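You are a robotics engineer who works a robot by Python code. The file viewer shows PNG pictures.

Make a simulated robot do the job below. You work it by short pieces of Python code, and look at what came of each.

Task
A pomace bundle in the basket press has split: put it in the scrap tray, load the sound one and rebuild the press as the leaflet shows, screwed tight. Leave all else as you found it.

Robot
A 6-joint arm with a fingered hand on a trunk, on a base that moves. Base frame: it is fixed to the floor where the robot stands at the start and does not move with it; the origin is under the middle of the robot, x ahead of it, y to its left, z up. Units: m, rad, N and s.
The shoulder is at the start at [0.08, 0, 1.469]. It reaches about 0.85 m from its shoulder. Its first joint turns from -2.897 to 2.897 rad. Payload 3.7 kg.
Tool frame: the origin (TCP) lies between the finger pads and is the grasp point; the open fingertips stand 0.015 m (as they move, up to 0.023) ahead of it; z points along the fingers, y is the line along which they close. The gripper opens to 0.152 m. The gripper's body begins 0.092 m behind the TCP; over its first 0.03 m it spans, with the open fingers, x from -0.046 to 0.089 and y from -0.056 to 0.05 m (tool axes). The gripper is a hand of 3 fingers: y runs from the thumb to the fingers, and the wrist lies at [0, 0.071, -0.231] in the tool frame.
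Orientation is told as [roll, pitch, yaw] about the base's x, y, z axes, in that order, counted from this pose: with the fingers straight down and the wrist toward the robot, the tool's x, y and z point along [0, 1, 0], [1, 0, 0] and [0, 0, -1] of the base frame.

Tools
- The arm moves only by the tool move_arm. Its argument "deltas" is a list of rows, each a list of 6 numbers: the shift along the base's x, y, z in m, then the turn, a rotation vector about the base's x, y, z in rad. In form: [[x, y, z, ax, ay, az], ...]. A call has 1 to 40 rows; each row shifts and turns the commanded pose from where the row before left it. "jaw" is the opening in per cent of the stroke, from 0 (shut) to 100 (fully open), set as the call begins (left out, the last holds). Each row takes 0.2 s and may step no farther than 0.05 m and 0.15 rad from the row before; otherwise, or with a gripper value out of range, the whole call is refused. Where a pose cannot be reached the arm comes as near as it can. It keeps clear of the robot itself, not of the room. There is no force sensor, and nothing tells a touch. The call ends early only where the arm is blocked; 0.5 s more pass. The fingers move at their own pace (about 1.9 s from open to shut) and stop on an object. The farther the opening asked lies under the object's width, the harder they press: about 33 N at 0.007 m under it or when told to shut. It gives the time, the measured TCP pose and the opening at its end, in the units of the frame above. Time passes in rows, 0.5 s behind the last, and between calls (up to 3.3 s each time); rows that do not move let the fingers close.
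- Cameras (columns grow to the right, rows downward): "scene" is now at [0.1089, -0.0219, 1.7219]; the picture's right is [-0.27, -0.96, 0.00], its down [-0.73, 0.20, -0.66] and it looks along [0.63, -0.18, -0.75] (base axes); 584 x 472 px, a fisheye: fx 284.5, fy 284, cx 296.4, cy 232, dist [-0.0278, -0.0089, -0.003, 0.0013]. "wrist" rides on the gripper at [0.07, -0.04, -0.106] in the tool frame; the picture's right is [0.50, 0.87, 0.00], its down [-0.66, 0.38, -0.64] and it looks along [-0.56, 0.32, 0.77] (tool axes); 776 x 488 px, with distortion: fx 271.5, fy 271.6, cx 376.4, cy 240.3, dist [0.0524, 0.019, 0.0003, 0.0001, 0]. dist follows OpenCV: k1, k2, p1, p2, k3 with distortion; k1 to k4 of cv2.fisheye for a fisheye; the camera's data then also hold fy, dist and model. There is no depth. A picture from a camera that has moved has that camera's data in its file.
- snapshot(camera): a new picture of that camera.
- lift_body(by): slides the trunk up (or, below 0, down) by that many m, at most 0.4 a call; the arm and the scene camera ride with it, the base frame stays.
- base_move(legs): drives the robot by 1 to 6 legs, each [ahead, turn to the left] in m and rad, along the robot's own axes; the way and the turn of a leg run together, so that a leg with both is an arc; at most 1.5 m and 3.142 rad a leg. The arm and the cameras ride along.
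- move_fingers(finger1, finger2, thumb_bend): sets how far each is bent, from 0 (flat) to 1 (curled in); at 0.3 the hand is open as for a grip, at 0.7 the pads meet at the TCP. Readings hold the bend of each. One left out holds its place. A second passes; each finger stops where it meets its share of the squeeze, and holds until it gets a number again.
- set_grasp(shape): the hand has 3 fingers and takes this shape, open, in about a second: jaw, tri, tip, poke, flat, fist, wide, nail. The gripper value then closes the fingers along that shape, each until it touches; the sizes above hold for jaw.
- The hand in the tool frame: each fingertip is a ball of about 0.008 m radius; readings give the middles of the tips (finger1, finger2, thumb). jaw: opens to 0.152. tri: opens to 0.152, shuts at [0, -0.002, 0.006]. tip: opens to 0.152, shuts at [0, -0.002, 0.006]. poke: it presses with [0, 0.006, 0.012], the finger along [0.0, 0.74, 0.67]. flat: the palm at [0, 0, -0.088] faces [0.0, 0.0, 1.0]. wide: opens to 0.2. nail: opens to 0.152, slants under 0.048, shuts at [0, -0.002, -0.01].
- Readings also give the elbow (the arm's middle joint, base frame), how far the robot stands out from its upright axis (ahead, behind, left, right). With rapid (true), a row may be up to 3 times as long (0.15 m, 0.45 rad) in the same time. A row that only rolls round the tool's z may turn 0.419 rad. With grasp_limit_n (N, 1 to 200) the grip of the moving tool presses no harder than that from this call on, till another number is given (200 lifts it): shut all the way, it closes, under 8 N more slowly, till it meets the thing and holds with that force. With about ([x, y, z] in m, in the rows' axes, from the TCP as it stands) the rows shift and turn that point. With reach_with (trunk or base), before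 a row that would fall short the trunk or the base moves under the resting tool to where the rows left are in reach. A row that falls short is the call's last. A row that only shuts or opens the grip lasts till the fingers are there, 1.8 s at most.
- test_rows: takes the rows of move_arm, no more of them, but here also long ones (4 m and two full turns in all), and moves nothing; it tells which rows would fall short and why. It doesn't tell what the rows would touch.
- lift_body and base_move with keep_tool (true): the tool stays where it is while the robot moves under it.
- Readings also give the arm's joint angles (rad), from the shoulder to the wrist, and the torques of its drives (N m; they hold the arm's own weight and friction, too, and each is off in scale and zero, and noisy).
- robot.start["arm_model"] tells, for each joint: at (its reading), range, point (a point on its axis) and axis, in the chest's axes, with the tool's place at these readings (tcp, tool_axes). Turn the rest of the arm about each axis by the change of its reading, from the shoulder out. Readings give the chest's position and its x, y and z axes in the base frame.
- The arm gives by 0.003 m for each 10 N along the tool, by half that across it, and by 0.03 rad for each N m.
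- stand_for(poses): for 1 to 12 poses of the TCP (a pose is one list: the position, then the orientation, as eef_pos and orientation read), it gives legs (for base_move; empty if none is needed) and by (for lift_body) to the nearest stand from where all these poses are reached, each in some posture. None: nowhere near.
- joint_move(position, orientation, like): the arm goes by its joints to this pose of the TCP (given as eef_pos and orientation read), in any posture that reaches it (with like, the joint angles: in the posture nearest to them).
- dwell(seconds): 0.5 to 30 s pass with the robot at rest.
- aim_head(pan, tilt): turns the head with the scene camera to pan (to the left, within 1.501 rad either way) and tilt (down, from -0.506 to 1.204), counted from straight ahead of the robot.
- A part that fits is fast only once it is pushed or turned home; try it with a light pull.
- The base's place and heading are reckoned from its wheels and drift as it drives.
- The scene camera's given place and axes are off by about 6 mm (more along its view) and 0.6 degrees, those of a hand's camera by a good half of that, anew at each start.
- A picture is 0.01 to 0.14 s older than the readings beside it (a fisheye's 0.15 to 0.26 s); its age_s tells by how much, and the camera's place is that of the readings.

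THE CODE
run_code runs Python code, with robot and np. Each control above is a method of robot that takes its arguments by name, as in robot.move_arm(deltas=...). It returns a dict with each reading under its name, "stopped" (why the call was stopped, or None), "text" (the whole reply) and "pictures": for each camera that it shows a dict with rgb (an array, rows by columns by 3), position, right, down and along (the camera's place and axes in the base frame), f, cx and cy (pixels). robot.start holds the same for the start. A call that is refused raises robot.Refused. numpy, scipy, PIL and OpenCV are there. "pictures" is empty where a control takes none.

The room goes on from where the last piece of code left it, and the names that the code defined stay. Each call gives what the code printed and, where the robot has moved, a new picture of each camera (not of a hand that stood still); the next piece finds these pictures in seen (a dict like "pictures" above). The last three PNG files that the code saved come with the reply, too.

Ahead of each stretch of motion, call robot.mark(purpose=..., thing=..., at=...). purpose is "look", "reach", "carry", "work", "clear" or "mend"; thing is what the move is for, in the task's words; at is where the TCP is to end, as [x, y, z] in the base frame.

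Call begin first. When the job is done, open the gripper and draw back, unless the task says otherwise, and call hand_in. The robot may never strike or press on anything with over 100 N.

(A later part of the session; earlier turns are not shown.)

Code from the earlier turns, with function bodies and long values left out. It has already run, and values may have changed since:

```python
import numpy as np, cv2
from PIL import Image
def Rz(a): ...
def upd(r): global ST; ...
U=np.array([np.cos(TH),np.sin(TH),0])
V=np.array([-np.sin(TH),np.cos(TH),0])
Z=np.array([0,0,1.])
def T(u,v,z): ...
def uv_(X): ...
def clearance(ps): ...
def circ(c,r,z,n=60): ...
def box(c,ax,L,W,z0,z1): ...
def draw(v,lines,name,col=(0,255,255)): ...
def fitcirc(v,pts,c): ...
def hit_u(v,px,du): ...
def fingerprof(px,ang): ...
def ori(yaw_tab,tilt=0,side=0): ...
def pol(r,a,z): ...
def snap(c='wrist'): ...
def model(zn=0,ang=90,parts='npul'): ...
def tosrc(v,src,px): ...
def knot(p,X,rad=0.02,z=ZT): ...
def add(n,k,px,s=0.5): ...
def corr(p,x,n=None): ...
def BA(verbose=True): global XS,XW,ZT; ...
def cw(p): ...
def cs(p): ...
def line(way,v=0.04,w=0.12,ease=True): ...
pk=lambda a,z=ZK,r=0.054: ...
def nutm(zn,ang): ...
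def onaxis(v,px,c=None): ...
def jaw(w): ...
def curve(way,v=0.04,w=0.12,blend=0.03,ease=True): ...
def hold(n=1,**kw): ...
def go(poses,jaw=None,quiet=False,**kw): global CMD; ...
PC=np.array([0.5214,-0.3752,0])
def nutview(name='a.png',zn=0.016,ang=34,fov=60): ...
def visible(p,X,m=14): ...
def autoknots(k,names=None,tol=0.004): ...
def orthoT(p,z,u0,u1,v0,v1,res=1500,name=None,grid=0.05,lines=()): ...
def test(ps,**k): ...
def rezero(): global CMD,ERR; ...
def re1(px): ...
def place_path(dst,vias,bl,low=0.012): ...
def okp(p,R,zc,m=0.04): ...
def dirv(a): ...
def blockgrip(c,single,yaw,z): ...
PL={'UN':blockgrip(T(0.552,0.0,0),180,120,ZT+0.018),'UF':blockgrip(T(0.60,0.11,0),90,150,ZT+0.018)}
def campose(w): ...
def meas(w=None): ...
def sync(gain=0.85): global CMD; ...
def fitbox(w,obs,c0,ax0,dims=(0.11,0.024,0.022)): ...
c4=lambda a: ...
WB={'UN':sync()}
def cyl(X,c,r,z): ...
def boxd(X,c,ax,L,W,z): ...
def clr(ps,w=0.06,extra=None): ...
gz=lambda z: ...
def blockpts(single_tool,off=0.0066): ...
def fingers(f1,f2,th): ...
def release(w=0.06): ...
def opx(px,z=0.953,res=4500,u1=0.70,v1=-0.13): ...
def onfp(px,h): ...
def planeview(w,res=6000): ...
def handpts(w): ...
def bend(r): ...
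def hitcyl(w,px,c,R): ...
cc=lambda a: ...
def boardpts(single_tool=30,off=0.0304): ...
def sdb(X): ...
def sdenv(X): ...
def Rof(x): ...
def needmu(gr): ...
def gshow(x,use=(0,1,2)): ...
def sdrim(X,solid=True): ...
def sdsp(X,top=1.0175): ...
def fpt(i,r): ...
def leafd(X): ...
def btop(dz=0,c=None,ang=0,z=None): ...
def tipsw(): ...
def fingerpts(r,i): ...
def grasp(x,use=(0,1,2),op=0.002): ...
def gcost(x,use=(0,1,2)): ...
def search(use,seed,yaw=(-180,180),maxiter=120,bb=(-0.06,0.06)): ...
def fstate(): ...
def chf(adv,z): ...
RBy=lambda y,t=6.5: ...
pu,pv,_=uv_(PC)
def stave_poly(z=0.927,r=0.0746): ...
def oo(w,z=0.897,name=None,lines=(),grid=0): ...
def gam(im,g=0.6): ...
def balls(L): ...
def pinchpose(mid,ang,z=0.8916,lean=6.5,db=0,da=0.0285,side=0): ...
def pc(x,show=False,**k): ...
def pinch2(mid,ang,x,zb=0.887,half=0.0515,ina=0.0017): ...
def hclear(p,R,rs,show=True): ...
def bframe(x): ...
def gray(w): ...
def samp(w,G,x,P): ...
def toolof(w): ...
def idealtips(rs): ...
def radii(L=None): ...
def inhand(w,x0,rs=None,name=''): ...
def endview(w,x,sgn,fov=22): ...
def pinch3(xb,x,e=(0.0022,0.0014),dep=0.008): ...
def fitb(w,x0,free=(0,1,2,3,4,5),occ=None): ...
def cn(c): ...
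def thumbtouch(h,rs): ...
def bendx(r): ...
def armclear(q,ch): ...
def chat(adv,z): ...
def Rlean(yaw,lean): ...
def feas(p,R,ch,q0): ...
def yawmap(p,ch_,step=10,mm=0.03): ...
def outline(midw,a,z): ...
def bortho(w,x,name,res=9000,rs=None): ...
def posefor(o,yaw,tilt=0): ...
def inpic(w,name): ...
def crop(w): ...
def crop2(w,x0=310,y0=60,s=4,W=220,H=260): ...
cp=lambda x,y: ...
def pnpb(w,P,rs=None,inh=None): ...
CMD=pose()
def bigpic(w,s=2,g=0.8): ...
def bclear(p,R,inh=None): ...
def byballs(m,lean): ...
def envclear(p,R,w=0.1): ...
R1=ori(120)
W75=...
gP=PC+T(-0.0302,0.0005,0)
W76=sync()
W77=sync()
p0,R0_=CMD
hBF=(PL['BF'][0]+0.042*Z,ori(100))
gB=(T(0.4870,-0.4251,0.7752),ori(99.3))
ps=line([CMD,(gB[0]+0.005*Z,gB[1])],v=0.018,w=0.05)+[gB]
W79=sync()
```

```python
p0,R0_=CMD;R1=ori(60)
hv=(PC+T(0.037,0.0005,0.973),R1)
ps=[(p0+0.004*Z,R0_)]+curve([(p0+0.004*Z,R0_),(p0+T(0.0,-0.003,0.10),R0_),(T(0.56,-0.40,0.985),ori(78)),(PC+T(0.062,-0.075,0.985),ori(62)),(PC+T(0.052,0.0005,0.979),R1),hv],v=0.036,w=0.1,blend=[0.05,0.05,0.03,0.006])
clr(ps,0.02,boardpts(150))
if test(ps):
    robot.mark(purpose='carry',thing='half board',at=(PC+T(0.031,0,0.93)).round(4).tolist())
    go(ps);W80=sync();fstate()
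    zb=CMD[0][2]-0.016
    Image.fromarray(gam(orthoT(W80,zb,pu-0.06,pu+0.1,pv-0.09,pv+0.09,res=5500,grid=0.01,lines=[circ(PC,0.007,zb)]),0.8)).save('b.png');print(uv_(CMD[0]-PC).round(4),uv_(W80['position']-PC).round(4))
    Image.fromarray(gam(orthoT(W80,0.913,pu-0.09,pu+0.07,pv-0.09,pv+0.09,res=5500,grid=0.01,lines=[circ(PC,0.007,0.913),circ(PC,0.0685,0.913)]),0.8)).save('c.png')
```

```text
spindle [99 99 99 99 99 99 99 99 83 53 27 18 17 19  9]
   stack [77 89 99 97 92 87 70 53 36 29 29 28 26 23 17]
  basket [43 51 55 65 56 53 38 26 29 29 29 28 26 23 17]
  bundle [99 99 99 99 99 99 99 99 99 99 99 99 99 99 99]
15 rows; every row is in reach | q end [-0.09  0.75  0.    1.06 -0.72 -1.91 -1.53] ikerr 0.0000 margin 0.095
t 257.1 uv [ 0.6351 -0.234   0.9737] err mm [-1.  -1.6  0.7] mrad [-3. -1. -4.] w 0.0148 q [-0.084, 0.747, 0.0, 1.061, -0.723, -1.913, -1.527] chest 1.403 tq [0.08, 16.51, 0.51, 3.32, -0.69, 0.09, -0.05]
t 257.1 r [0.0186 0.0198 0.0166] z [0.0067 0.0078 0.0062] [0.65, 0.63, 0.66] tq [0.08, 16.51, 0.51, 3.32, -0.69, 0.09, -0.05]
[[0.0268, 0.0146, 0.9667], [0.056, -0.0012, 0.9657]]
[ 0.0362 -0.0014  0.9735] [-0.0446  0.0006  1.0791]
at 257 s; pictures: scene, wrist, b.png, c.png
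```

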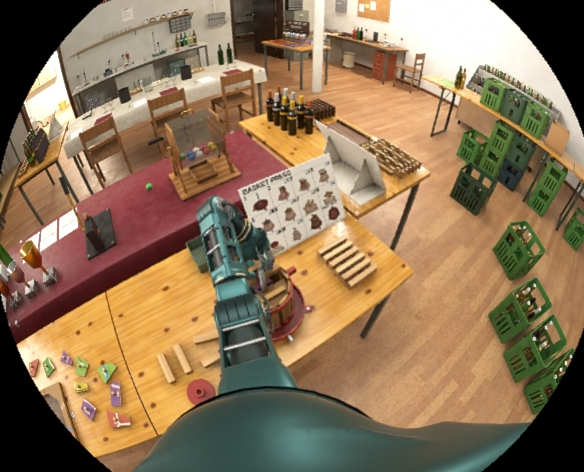

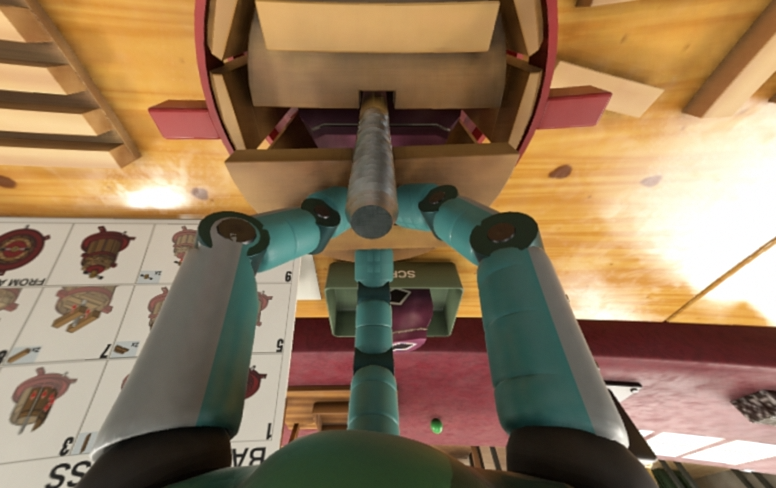

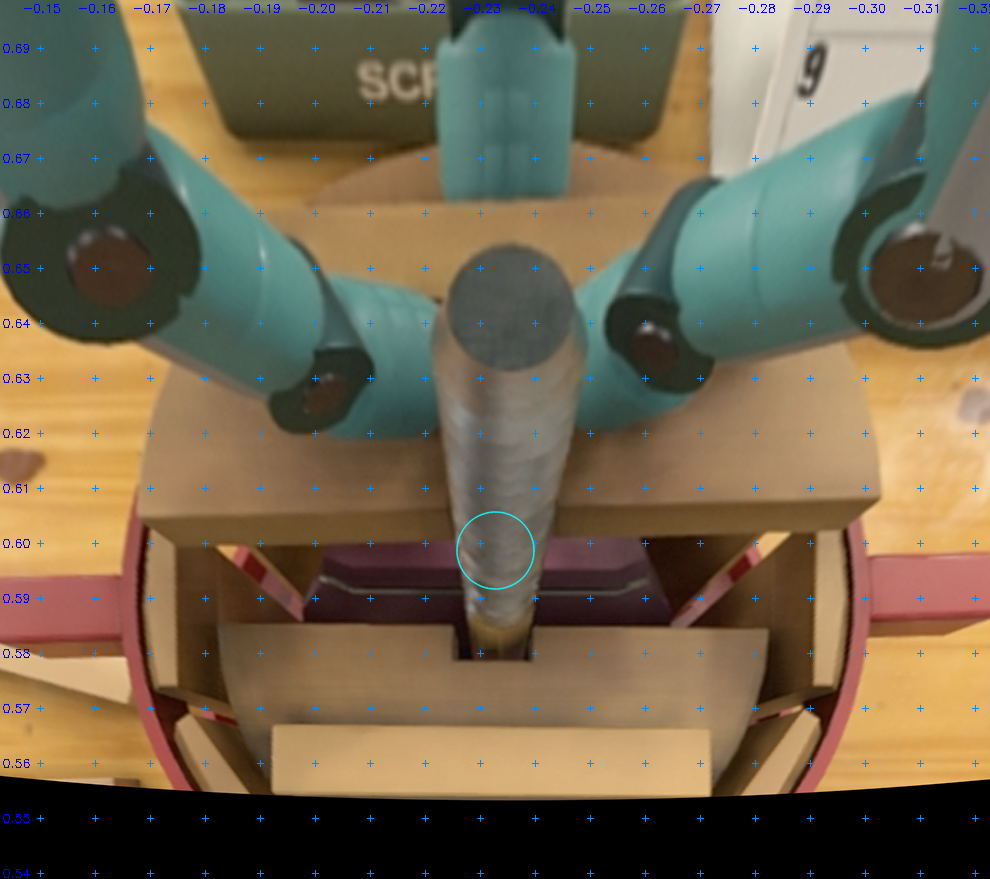

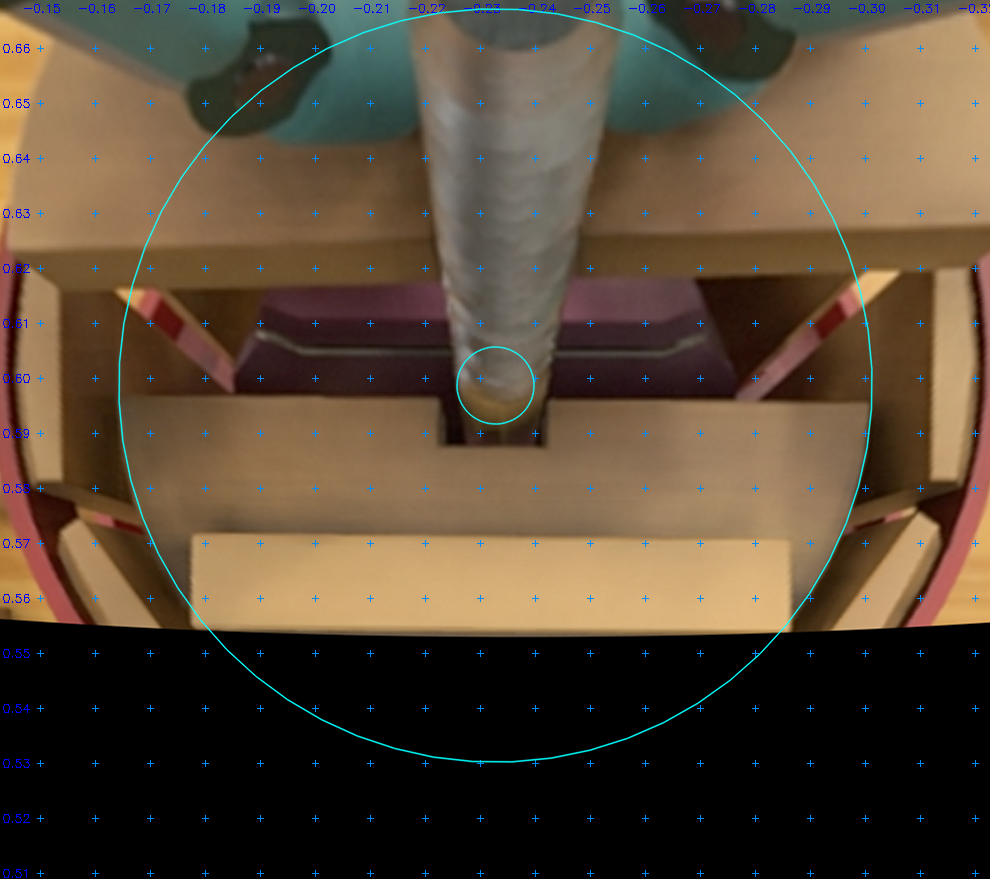

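```python
cb=T(0.6067,-0.2354,CMD[0][2]);dR=Rz(np.radians(-1.5));R1=dR@CMD[1];R1=ori(np.degrees(np.arctan2(R1[:,1]@V,R1[:,1]@U)))
gP=T(0.6003,-0.2329,0)+dR@(CMD[0]-cb);print(uv_(gP-PC).round(4))
ps=[(gP+T(0.002,-0.0005,0.969),R1),(gP+0.961*Z,R1),(gP+0.952*Z,R1),(gP+0.944*Z,R1),(gP+0.937*Z,R1),(gP+0.9325*Z,R1),(gP+0.9302*Z,R1)]
if test(ps):
    go(ps);W81=sync();fstate();print(uv_(CMD[0]-PC).round(4))
    Image.fromarray(gam(orthoT(W81,0.913,pu-0.05,pu+0.09,pv-0.09,pv+0.09,res=5500,grid=0.01,lines=[circ(PC,0.007,0.913),circ(PC,0.0685,0.913)]),0.8)).save('c.png')
```

```text
[0.0298 0.0004 0.    ]
7 rows; every row is in reach | q end [-0.08  0.72  0.    0.94 -0.69 -1.82 -1.41] ikerr 0.0000 margin 0.081
t 259.0 uv [ 0.6292 -0.23    0.9293] err mm [ 1.2  2.1 -0.9] mrad [ 6.  3. -1.] w 0.0135 q [-0.084, 0.728, 0.0, 0.932, -0.689, -1.824, -1.412] chest 1.404 tq [-0.2, 16.1, 0.51, 3.13, -0.64, -0.16, -0.04]
t 259.0 r [0.0174 0.0209 0.0156] z [0.0062 0.0076 0.0056] [0.65, 0.63, 0.66] tq [-0.2, 16.1, 0.51, 3.13, -0.64, -0.16, -0.04]
[[0.022, 0.0174, 0.9235], [0.051, 0.0013, 0.9219]]
[0.0302 0.002  0.9296]
at 259 s; pictures: scene, wrist, c.png
```

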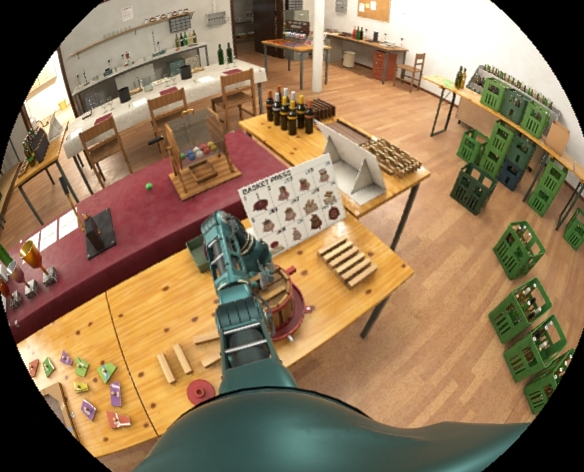

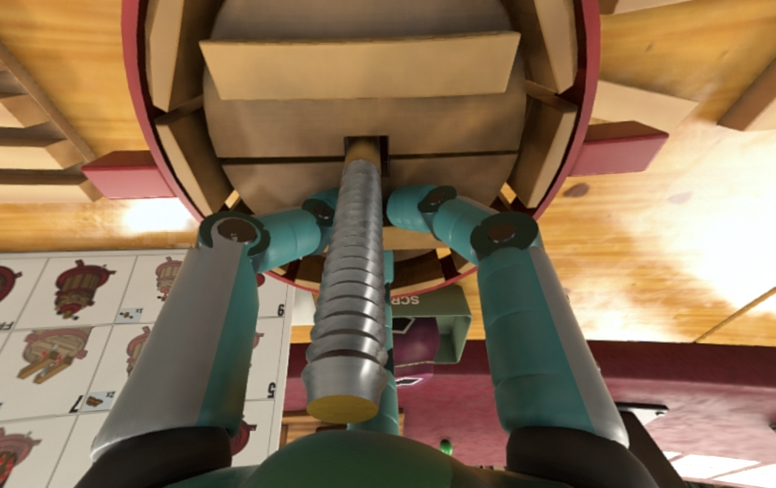

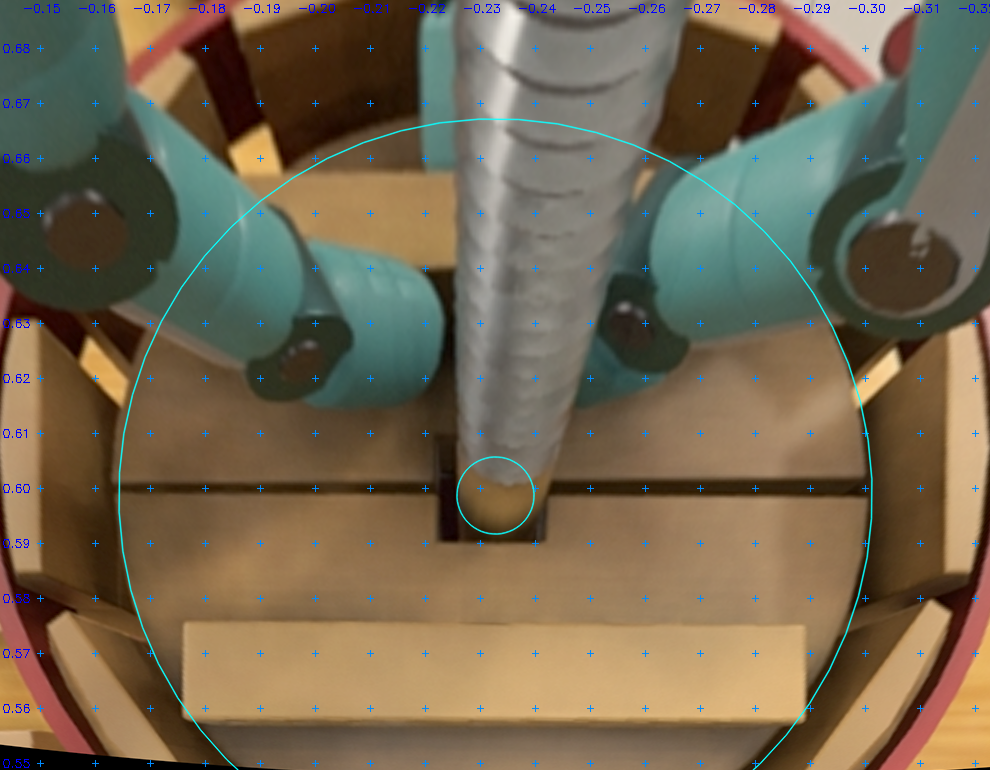

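```python
robot.mark(purpose='clear',thing='half board',at=(CMD[0]+0.05*Z).round(4).tolist())
upd(robot.move_arm(deltas=[[0]*6],jaw=jaw(0.047)));fstate();W82=sync()
Image.fromarray(gam(orthoT(W82,0.913,pu-0.05,pu+0.09,pv-0.09,pv+0.09,res=5500,grid=0.01,lines=[circ(PC,0.007,0.913),circ(PC,0.0685,0.913)]),0.8)).save('c.png')
p0,R0_=CMD;hLL=(PL['LL'][0]+0.05*Z,ori(150))
ps=[(p0+0.008*Z,R0_)]+curve([(p0+0.008*Z,R0_),(p0+T(0.002,0,0.034),ori(61)),(p0+T(0.04,0.012,0.048),ori(74)),(T(0.645,-0.06,0.975),ori(108)),(hLL[0]+0.045*Z,hLL[1]),hLL],v=0.04,w=0.13,blend=[0.012,0.02,0.06,0.02])
clr(ps,0.06)
if radii().min()>0.028 and test(ps):
    robot.mark(purpose='reach',thing='block',at=PL['LL'][0].round(4).tolist())
    go(ps[:2]+ps[2:],jaw=jaw(0.047));W83=sync();fstate()
    c=uv_(PL['LL'][0])
    Image.fromarray(gam(orthoT(W83,0.766,c[0]-0.08,c[0]+0.08,c[1]-0.1,c[1]+0.06,res=6000,grid=0.01),0.8)).save('b.png')
```

```text
t 259.7 r [0.0182 0.0225 0.0178] z [0.0061 0.0084 0.0059] [0.65, 0.62, 0.64] tq [-0.25, 16.19, 0.47, 3.14, -0.66, -0.05, 0.02]
[[0.0213, 0.0179, 0.9236], [0.0526, 0.0013, 0.9211]]
 spindle [13 19 31 44 40 47 68 94 99 99 99 99 99 99 99 99 99]
   stack [-4 15 29 35 36 36 44 64 89 99 99 99 99 99 99 99 99]
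  basket [-4 15 29 35 36 35 36 49 59 77 99 99 99 99 99 99 99]
  bundle [99 99 99 99 99 99 99 99 99 99 99 99 99 99 99 99 99]
at 260 s; pictures: scene, wrist, c.png
```

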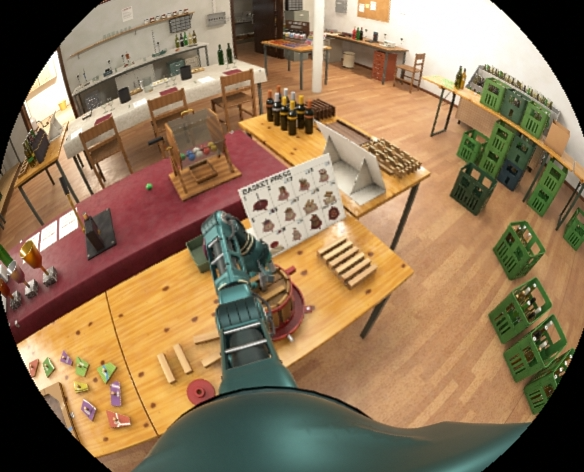

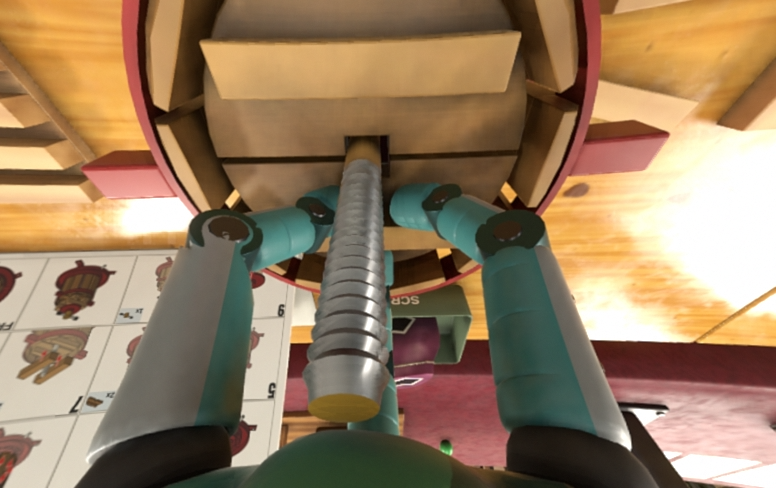

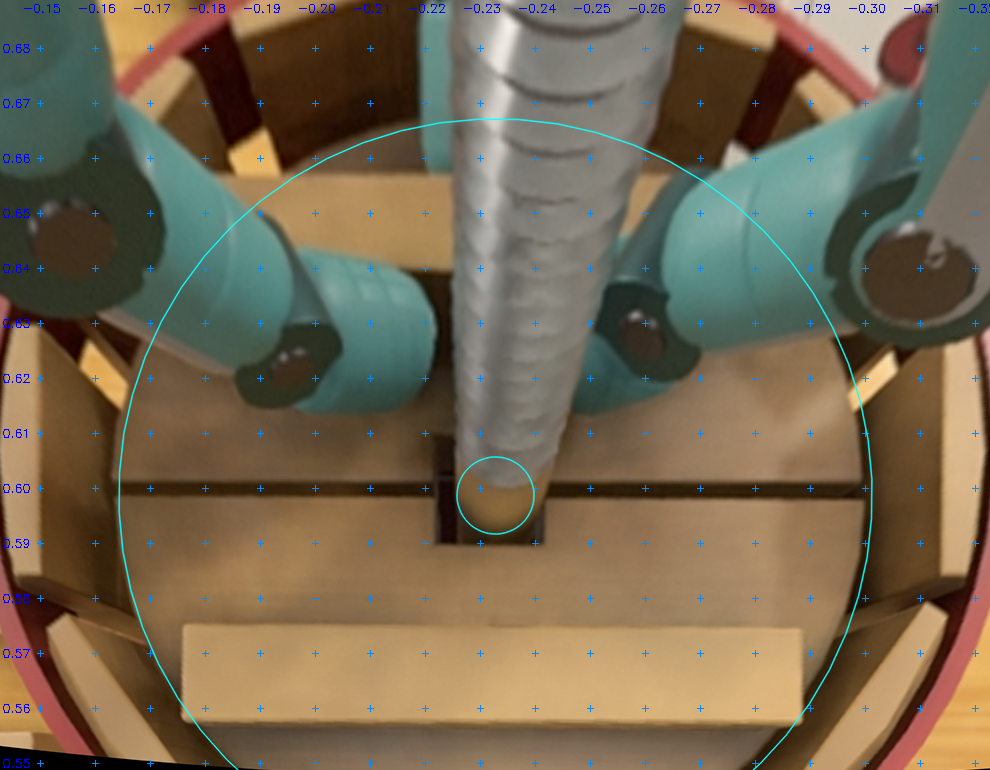

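```python
upd(robot.move_arm(deltas=[[0]*6]));fstate()
if radii().min()>0.028 and test(ps):
    robot.mark(purpose='reach',thing='block',at=PL['LL'][0].round(4).tolist())
    go(ps,jaw=jaw(0.06));W83=sync();fstate()
    c=uv_(PL['LL'][0])
    Image.fromarray(gam(orthoT(W83,0.766,c[0]-0.08,c[0]+0.08,c[1]-0.1,c[1]+0.06,res=6000,grid=0.01),0.8)).save('b.png');print(uv_(W83['position']).round(4))
```

```text
t 260.4 r [0.031  0.0327 0.0319] z [0.0063 0.0051 0.0053] [0.58, 0.57, 0.58] tq [-0.16, 15.83, 0.45, 3.15, -0.78, -0.08, -0.01]
[[0.016, 0.03, 0.9231], [0.0628, 0.0013, 0.9239]]
17 rows; every row is in reach | q end [-0.94  0.47  0.    0.95 -0.68 -1.16 -1.83] ikerr 0.0000 margin 0.127
t 264.3 uv [0.5943 0.1783 0.8109] err mm [0.  3.  1.4] mrad [ 4. -3.  5.] w 0.0593 q [-0.946, 0.463, 0.0, 0.965, -0.675, -1.164, -1.838] chest 1.403 tq [0.04, 12.91, 0.57, 3.57, -0.76, 0.17, 0.05]
t 264.3 r [0.0384 0.0385 0.0383] z [0.0063 0.0057 0.0063] [0.54, 0.54, 0.54] tq [0.04, 12.91, 0.57, 3.57, -0.76, 0.17, 0.05]
[[-0.0371, 0.3902, 0.8041], [-0.0047, 0.4485, 0.805]]
[0.5929 0.0966 0.9161]
at 264 s; pictures: scene, wrist, b.png
```

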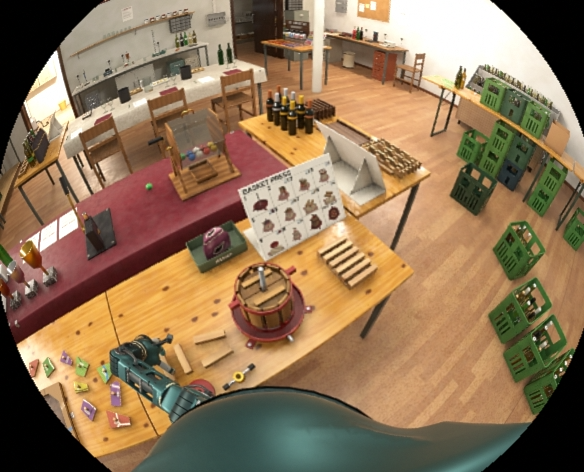

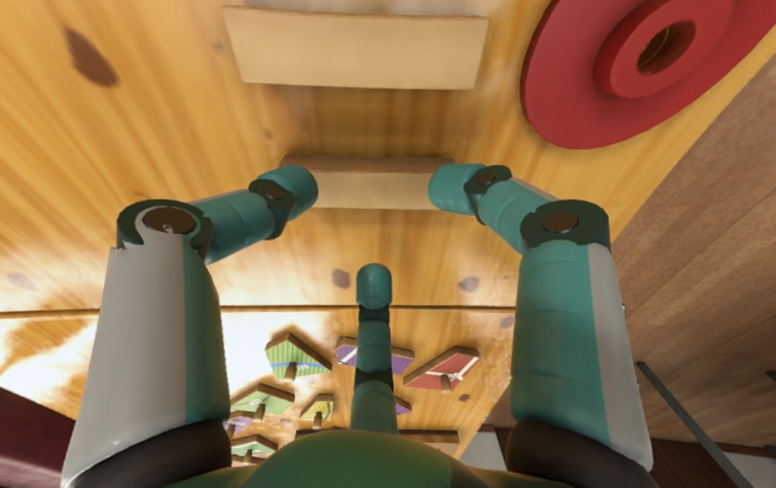

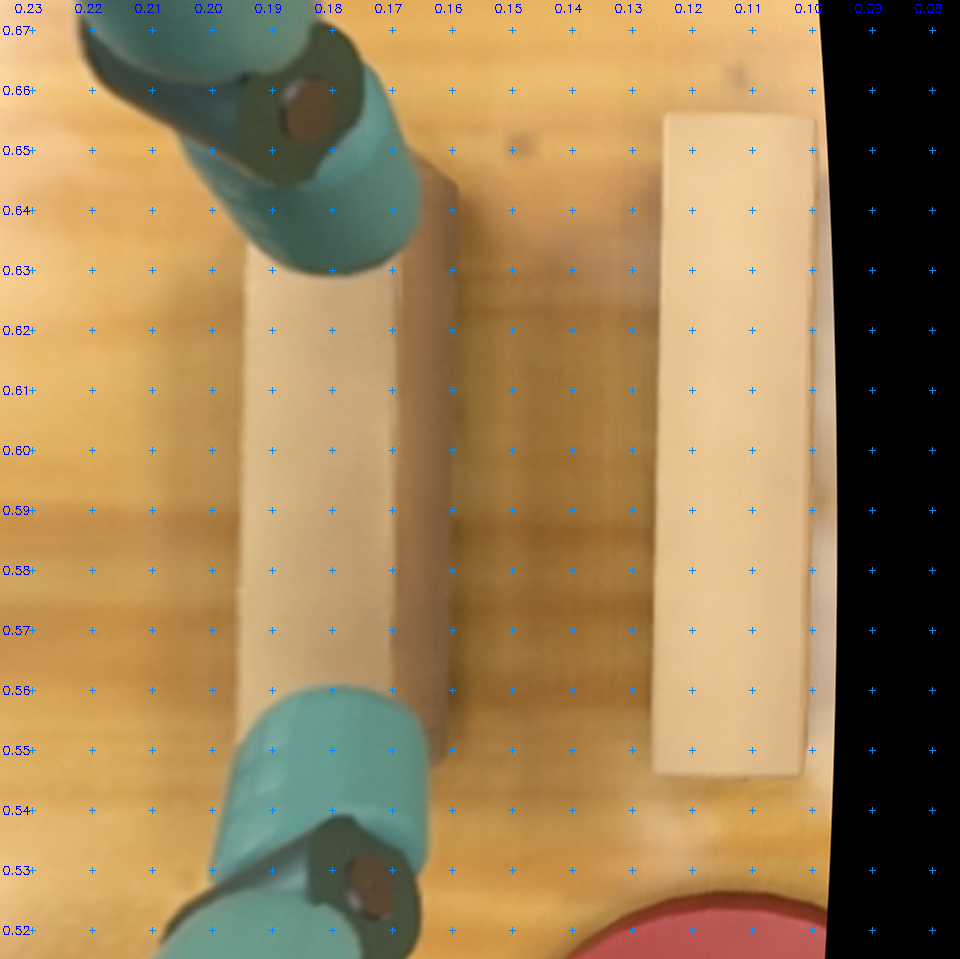

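```python
def pickblock(c,ang_single,yaw,nums,z=0.762):
    g_=(np.r_[(c-0.0066*dirv(ang_single))[:2],z],ori(yaw))
    ps=line([CMD,(g_[0]+0.005*Z,g_[1])],v=0.02,w=0.06)+[g_]
    go(ps);fingers(*nums);w=sync();print(uv_(CMD[0]).round(4));return w
W84=pickblock(T(0.5968,0.1822,0),88.8,148.8,(0.62,0.638,0.62))
rs=radii()
if rs[1]>0.0175 and max(rs)<0.031:
    p0,R0_=CMD;R1=ori(150)
    hv=(PC+T(0,0.026,0.968),R1)
    ps=[(p0+0.004*Z,R0_)]+curve([(p0+0.004*Z,R0_),(p0+0.07*Z,R0_),(T(0.598,-0.03,0.975),R1),(PC+T(0,0.06,0.975),R1),hv],v=0.04,w=0.1,blend=[0.04,0.07,0.02])
    clr(ps,0.035,blockpts(150))
    if test(ps):
        robot.mark(purpose='carry',thing='block',at=(PC+T(0,0.0244,0.949)).round(4).tolist())
        go(ps);W85=sync();fstate()
        zb=CMD[0][2]+0.004
        Image.fromarray(gam(orthoT(W85,zb,pu-0.08,pu+0.08,pv-0.06,pv+0.09,res=5500,grid=0.01,lines=[circ(PC,0.007,zb)]),0.8)).save('b.png');print(uv_(CMD[0]-PC).round(4))
        Image.fromarray(np.hstack([gam(cv2.resize(w['rgb'][20:400,200:580],None,fx=2.3,fy=2.3,interpolation=cv2.INTER_CUBIC),0.8) for w in (W84,W85)])).save('a.png')
```

```text
t 265.7 uv [0.5979 0.1751 0.7599] err mm [ 1.1 -0.8 -2.1] mrad [ 1. -6. -4.] w 0.0593 q [-0.939, 0.621, 0.0, 0.459, -0.82, -0.922, -1.545] chest 1.403 tq [-0.69, 13.64, 0.48, 2.74, -0.76, 0.07, 0.02]
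t 266.9 tips r [0.0231 0.0254 0.0238] z [0.0057 0.0081 0.0062] bend [0.62, 0.6, 0.62] w 0.0256
[0.5982 0.1754 0.7611]
 spindle [99 99 99 99 99 99 99 99 99 99 77 59 53 24 11]
   stack [99 99 99 99 99 99 99 99 99 99 77 49 31 24 20]
  basket [99 99 99 99 99 99 99 99 90 63 42 30 27 24 20]
  bundle [99 99 99 99 99 99 99 99 99 99 99 99 99 99 99]
15 rows; every row is in reach | q end [ 0.01  0.35  0.    1.75 -0.11 -1.41 -3.  ] ikerr 0.0000 margin 0.001
t 270.3 uv [ 0.5974 -0.2079  0.9675] err mm [-1.6 -0.9 -0.5] mrad [-7.  3. -4.] w 0.0244 q [0.003, 0.347, 0.0, 1.758, -0.115, -1.415, -2.997] chest 1.403 tq [-0.56, 11.58, 0.54, 3.74, -0.31, 0.7, 0.03]
t 270.3 r [0.0225 0.0254 0.022 ] z [0.0061 0.0081 0.0052] [0.63, 0.6, 0.62] tq [-0.56, 11.58, 0.54, 3.74, -0.31, 0.7, 0.03]
[[-0.0205, 0.0135, 0.9618], [-0.0021, 0.0506, 0.9596]]
[-0.0013  0.0253  0.9678]
at 270 s; pictures: scene, wrist, b.png, a.png
```

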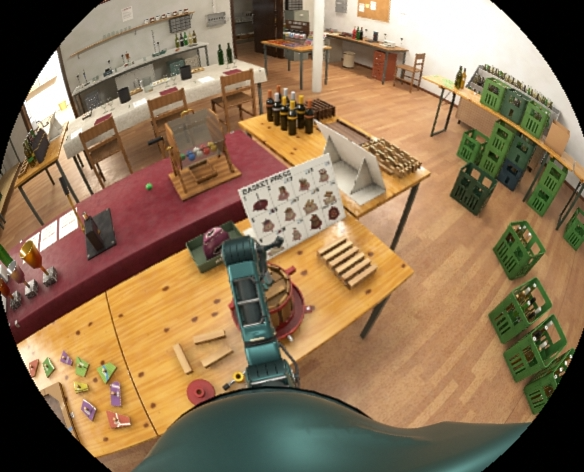

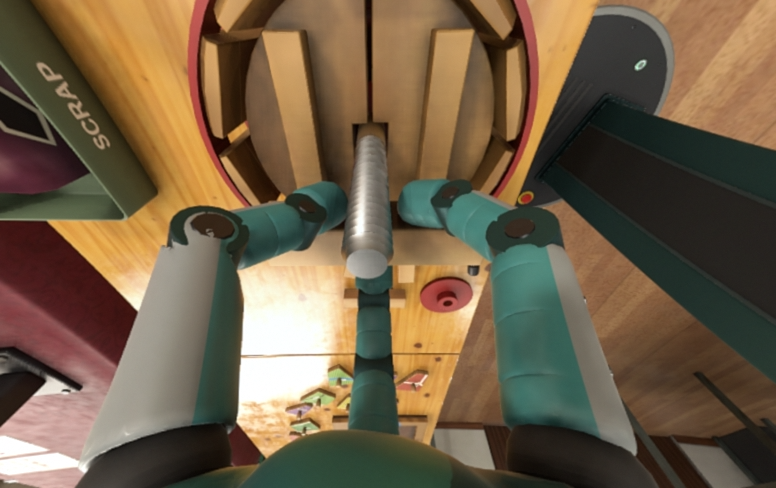

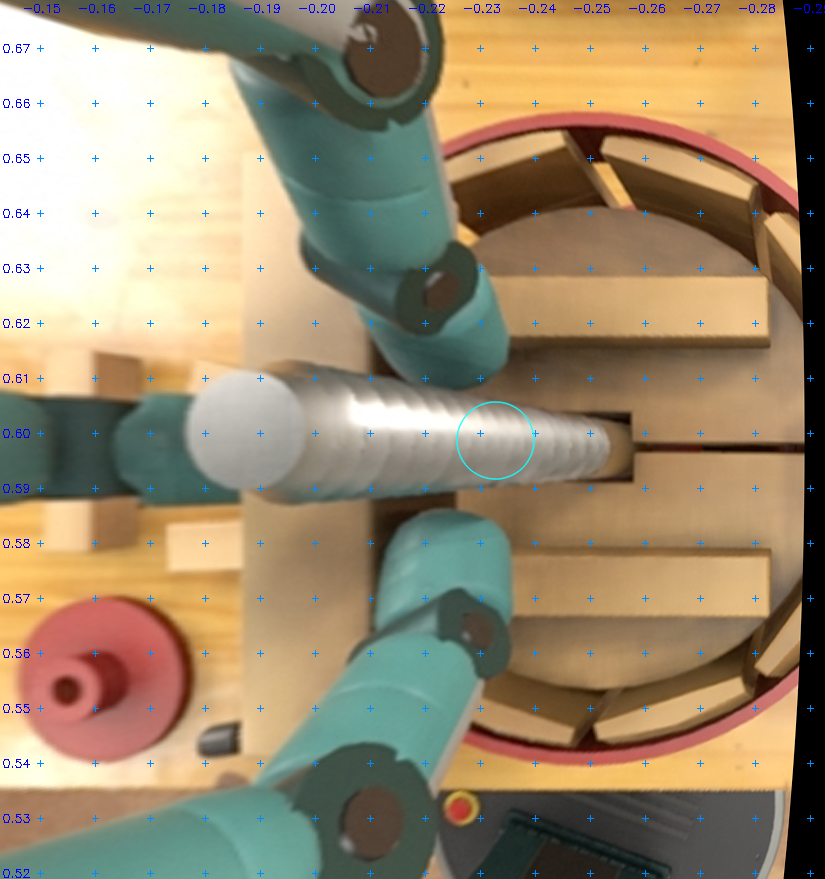

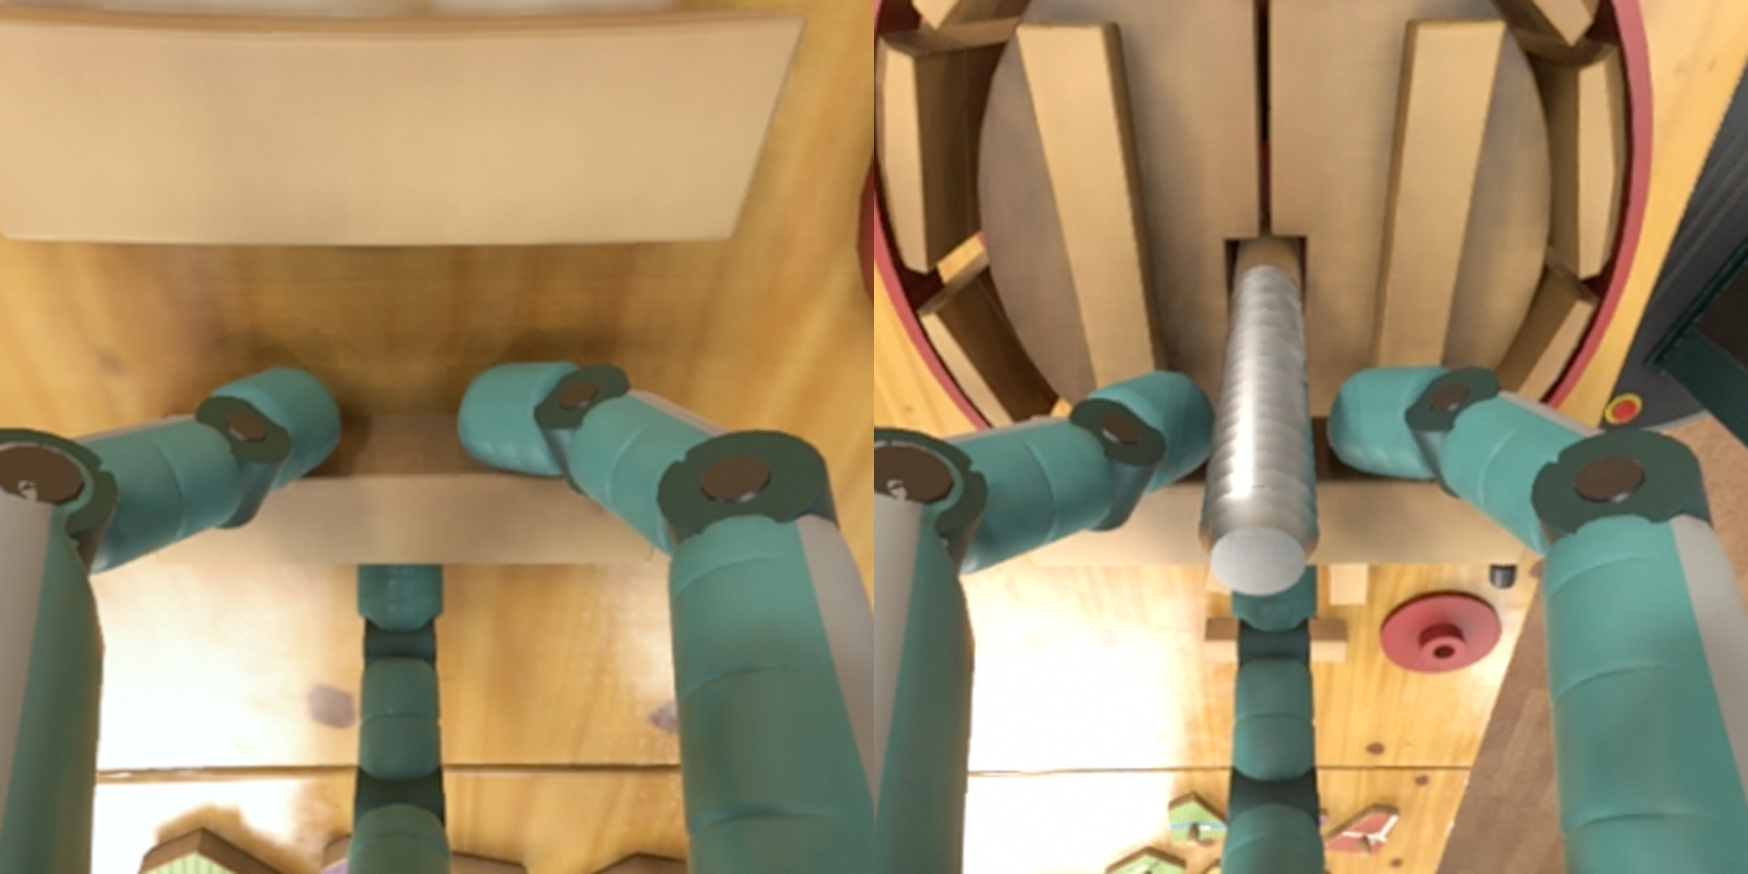

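```python
gP=PC+T(0.001,0.0215,0);R1=ori(149.8)
ps=[(gP+T(-0.0005,0.001,0.961),R1),(gP+0.954*Z,R1),(gP+0.950*Z,R1),(gP+0.9475*Z,R1)]
go(ps);W86=sync();fstate();print(uv_(CMD[0]-PC).round(4))
Image.fromarray(gam(orthoT(W86,0.951,pu-0.08,pu+0.08,pv-0.06,pv+0.09,res=5500,grid=0.01,lines=[circ(PC,0.007,0.951)]+box(PC+0.03*V,U,0.11,0.024,0.951,0.951)[:1]),0.8)).save('b.png')
```

```text
t 271.4 uv [ 0.6009 -0.2115  0.9485] err mm [ 1.  -0.6  1. ] mrad [1. 5. 3.] w 0.0244 q [0.016, 0.342, 0.0, 1.691, -0.101, -1.346, -3.002] chest 1.403 tq [0.22, 11.46, 0.44, 3.75, -0.09, 0.69, -0.02]
t 271.4 r [0.0225 0.0254 0.022 ] z [0.0061 0.0081 0.0052] [0.63, 0.6, 0.62] tq [0.22, 11.46, 0.44, 3.75, -0.09, 0.69, -0.02]
[[-0.0176, 0.0089, 0.942], [0.0007, 0.046, 0.9399]]
[0.0016 0.0207 0.948 ]
at 271 s; pictures: scene, wrist, b.png
```

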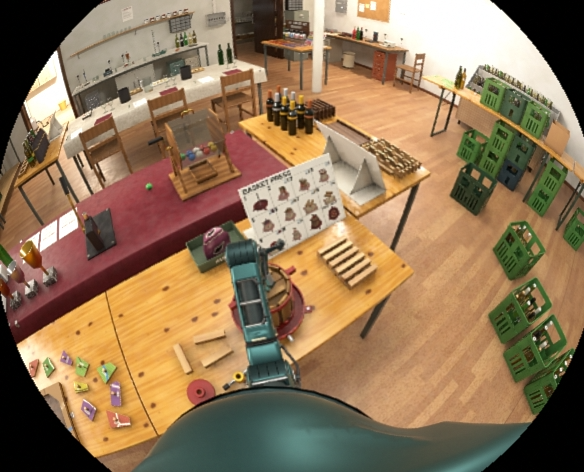

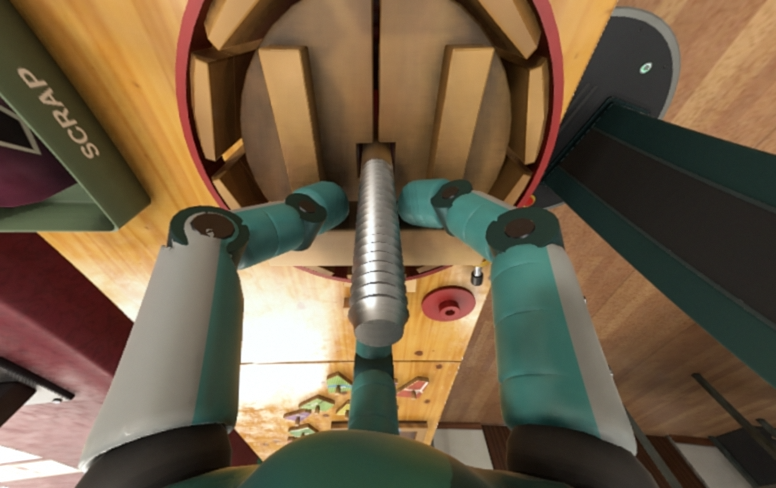

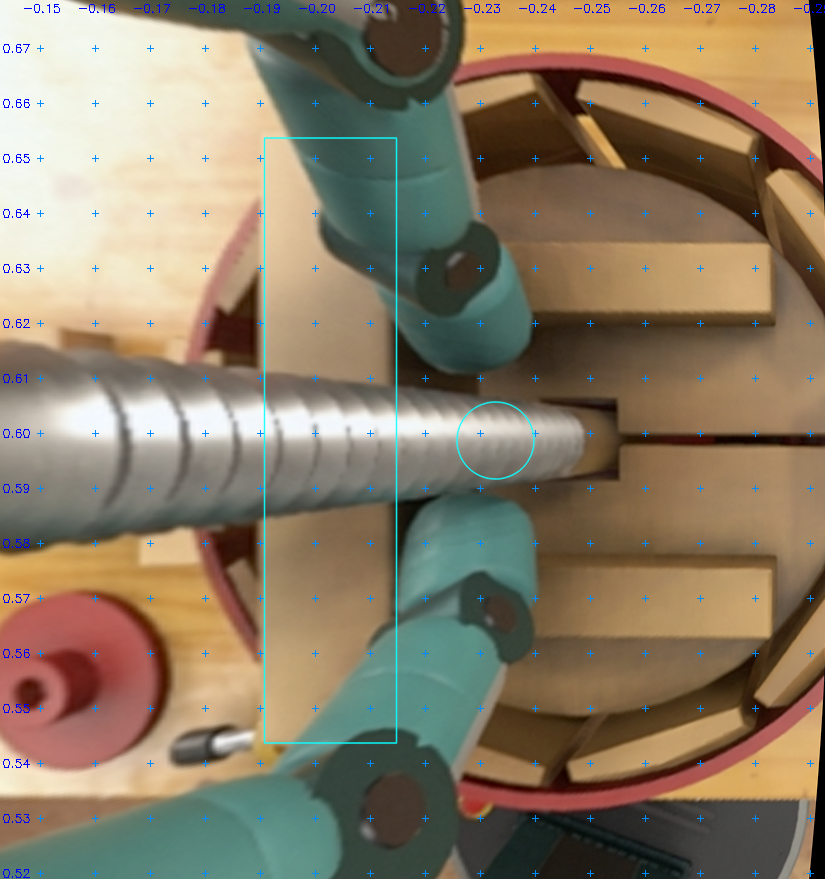

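```python
robot.mark(purpose='clear',thing='block',at=(CMD[0]+0.04*Z).round(4).tolist())
release(0.058);W87=sync()
Image.fromarray(gam(orthoT(W87,0.951,pu-0.08,pu+0.08,pv-0.06,pv+0.09,res=5500,grid=0.01,lines=[circ(PC,0.007,0.951)]+box(PC+0.03*V,U,0.11,0.024,0.951,0.951)[:1]),0.8)).save('c.png')
TOP=0.951
p0,R0_=CMD;hLR=(PL['LR'][0]+0.052*Z,ori(164))
ps=[(p0+0.008*Z,ori(149.3))]+curve([(p0+0.008*Z,ori(149.3)),(p0+T(0,0.002,0.04),ori(148.5)),(T(0.612,-0.08,0.985),ori(155)),(hLR[0]+0.05*Z,hLR[1]),hLR],v=0.036,w=0.1,blend=[0.012,0.05,0.02])
clr(ps,0.06)
if radii().min()>0.033 and test(ps):
    robot.mark(purpose='reach',thing='block',at=PL['LR'][0].round(4).tolist())
    go(ps,jaw=jaw(0.06));W88=sync();fstate()
    c=uv_(PL['LR'][0])
    Image.fromarray(gam(orthoT(W88,0.766,c[0]-0.10,c[0]+0.06,c[1]-0.08,c[1]+0.08,res=6000,grid=0.01),0.8)).save('b.png');print(uv_(W88['position']).round(4))
```

```text
t 273.0 open 0.0591 [0.0376 0.0382 0.0367] 0
 spindle [17 17 26 50 68 75 79 87 99 99 99 99]
   stack [-8  9 23 22 31 52 66 75 62 61 61 61]
  basket [15 33 47 46 45 36 28 33 42 43 24 21]
  bundle [99 99 99 99 99 99 99 99 99 99 99 99]
12 rows; every row is in reach | q end [-0.47  0.27  0.    1.27 -0.32 -0.9  -2.63] ikerr 0.0000 margin 0.009
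t 275.9 uv [ 0.6182 -0.0039  0.8066] err mm [ 0.2  2.4 -2.2] mrad [ 6. -1.  5.] w 0.0605 q [-0.473, 0.265, 0.0, 1.26, -0.318, -0.892, -2.627] chest 1.403 tq [-0.31, 9.99, 0.52, 3.82, -0.37, 0.49, 0.02]
t 275.9 r [0.0379 0.0382 0.0381] z [0.0057 0.0054 0.0057] [0.54, 0.55, 0.54] tq [-0.31, 9.99, 0.52, 3.82, -0.37, 0.49, 0.02]
[[-0.0077, 0.2012, 0.801], [0.0105, 0.2647, 0.8015]]
[ 0.6363 -0.0838  0.9118]
at 276 s; pictures: scene, wrist, c.png, b.png
```

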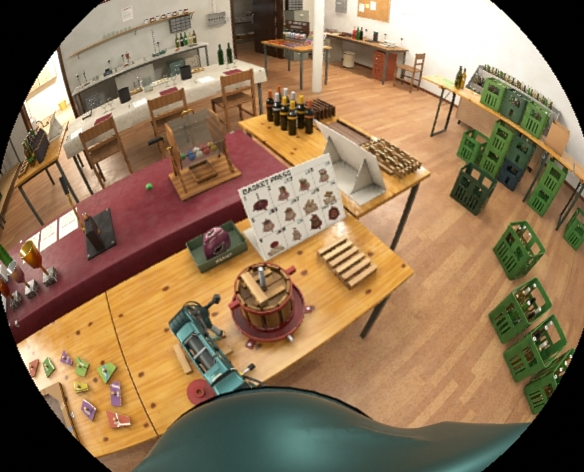

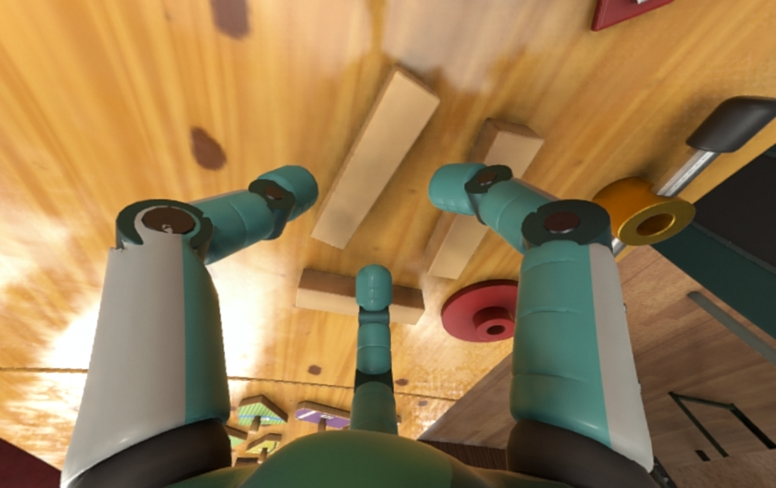

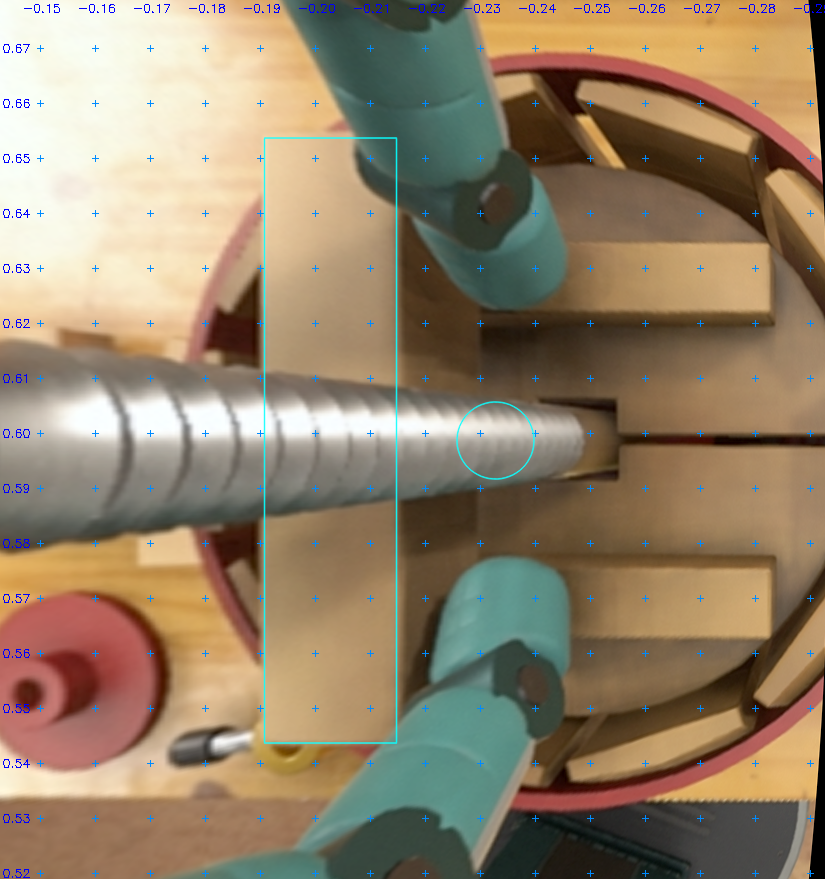

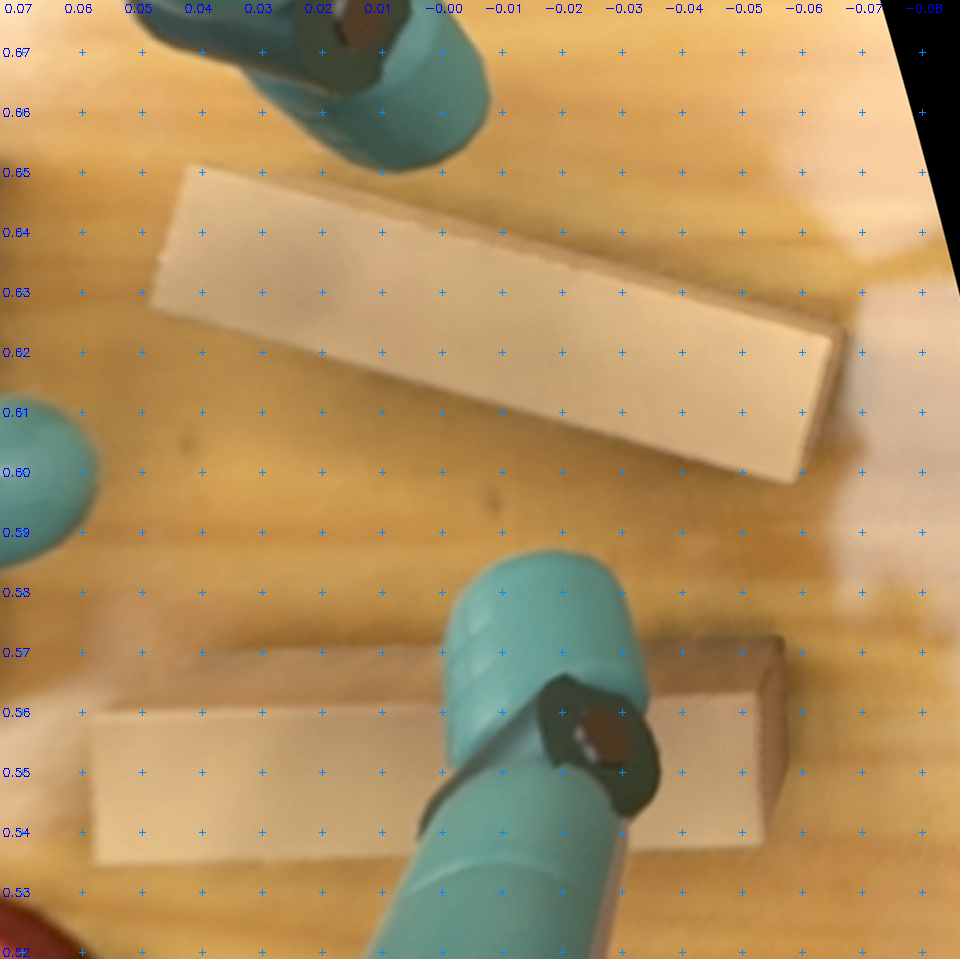

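```python
W89=pickblock(T(0.6249,-0.008,0),344.8,164.8,(0.62,0.62,0.638))
rs=radii()
if rs[2]>0.0175 and max(rs)<0.031:
    p0,R0_=CMD;R1=ori(90)
    hv=(PC+T(0,-0.025,0.966),R1)
    ps=[(p0+0.004*Z,R0_)]+curve([(p0+0.004*Z,R0_),(p0+T(0,0.002,0.10),ori(160)),(T(0.603,-0.07,1.02),ori(132)),(PC+T(0,0.06,1.056),ori(108)),(PC+T(0,-0.034,1.056),ori(94)),(PC+T(0,-0.028,1.0),R1),hv],v=0.038,w=0.12,blend=[0.05,0.05,0.04,0.018,0.01])
    clr(ps,0.035,blockpts(270))
    if test(ps):
        robot.mark(purpose='carry',thing='block',at=(PC+T(0,-0.0225,0.948)).round(4).tolist())
        go(ps);W90=sync();fstate()
        zb=CMD[0][2]+0.004
        Image.fromarray(gam(orthoT(W90,zb,pu-0.08,pu+0.08,pv-0.08,pv+0.07,res=5500,grid=0.01,lines=[circ(PC,0.007,zb)]+box(PC-0.03*V,U,0.11,0.024,zb,zb)[:1]),0.8)).save('b.png');print(uv_(CMD[0]-PC).round(4))
```

```text
t 276.9 uv [ 0.6182 -0.0066  0.761 ] err mm [-0.4 -0.3 -1. ] mrad [-1. -3.  1.] w 0.0605 q [-0.473, 0.307, 0.0, 1.021, -0.384, -0.702, -2.541] chest 1.403 tq [0.71, 10.63, 0.46, 3.65, -0.22, 0.43, -0.05]
t 278.2 tips r [0.0239 0.0246 0.0252] z [0.0073 0.0073 0.0076] bend [0.62, 0.62, 0.63] w 0.0273
[ 0.6183 -0.0059  0.7623]
 spindle [99 99 99 99 99 94 96 99 93 74 54 31 19 25 13 12 11]
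   stack [62 62 61 59 67 73 62 61 64 68 75 82 85 84 51 13 -5]
  basket [22 21 21 40 35 23 29 56 77 89 99 99 99 99 75 37 18]
  bundle [99 99 99 99 99 99 99 99 99 99 99 99 99 99 99 99 99]
17 rows; every row is in reach | q end [-0.01  0.53  0.    1.44 -0.65 -1.67 -2.09] ikerr 0.0000 margin 0.120
t 282.0 uv [ 0.6012 -0.2594  0.9683] err mm [ 2.  -2.3  2.3] mrad [ 1. -1. -1.] w 0.0269 q [-0.009, 0.536, 0.0, 1.44, -0.651, -1.674, -2.087] chest 1.403 tq [-0.15, 13.67, 0.55, 3.47, -0.69, 0.39, 0.04]
t 282.0 r [0.023  0.0237 0.0252] z [0.0068 0.0058 0.0076] [0.62, 0.62, 0.63] tq [-0.15, 13.67, 0.55, 3.47, -0.69, 0.39, 0.04]
[[-0.0179, -0.015, 0.961], [0.0223, -0.0144, 0.962]]
[ 0.002  -0.0266  0.9678]
at 282 s; pictures: scene, wrist, b.png
```

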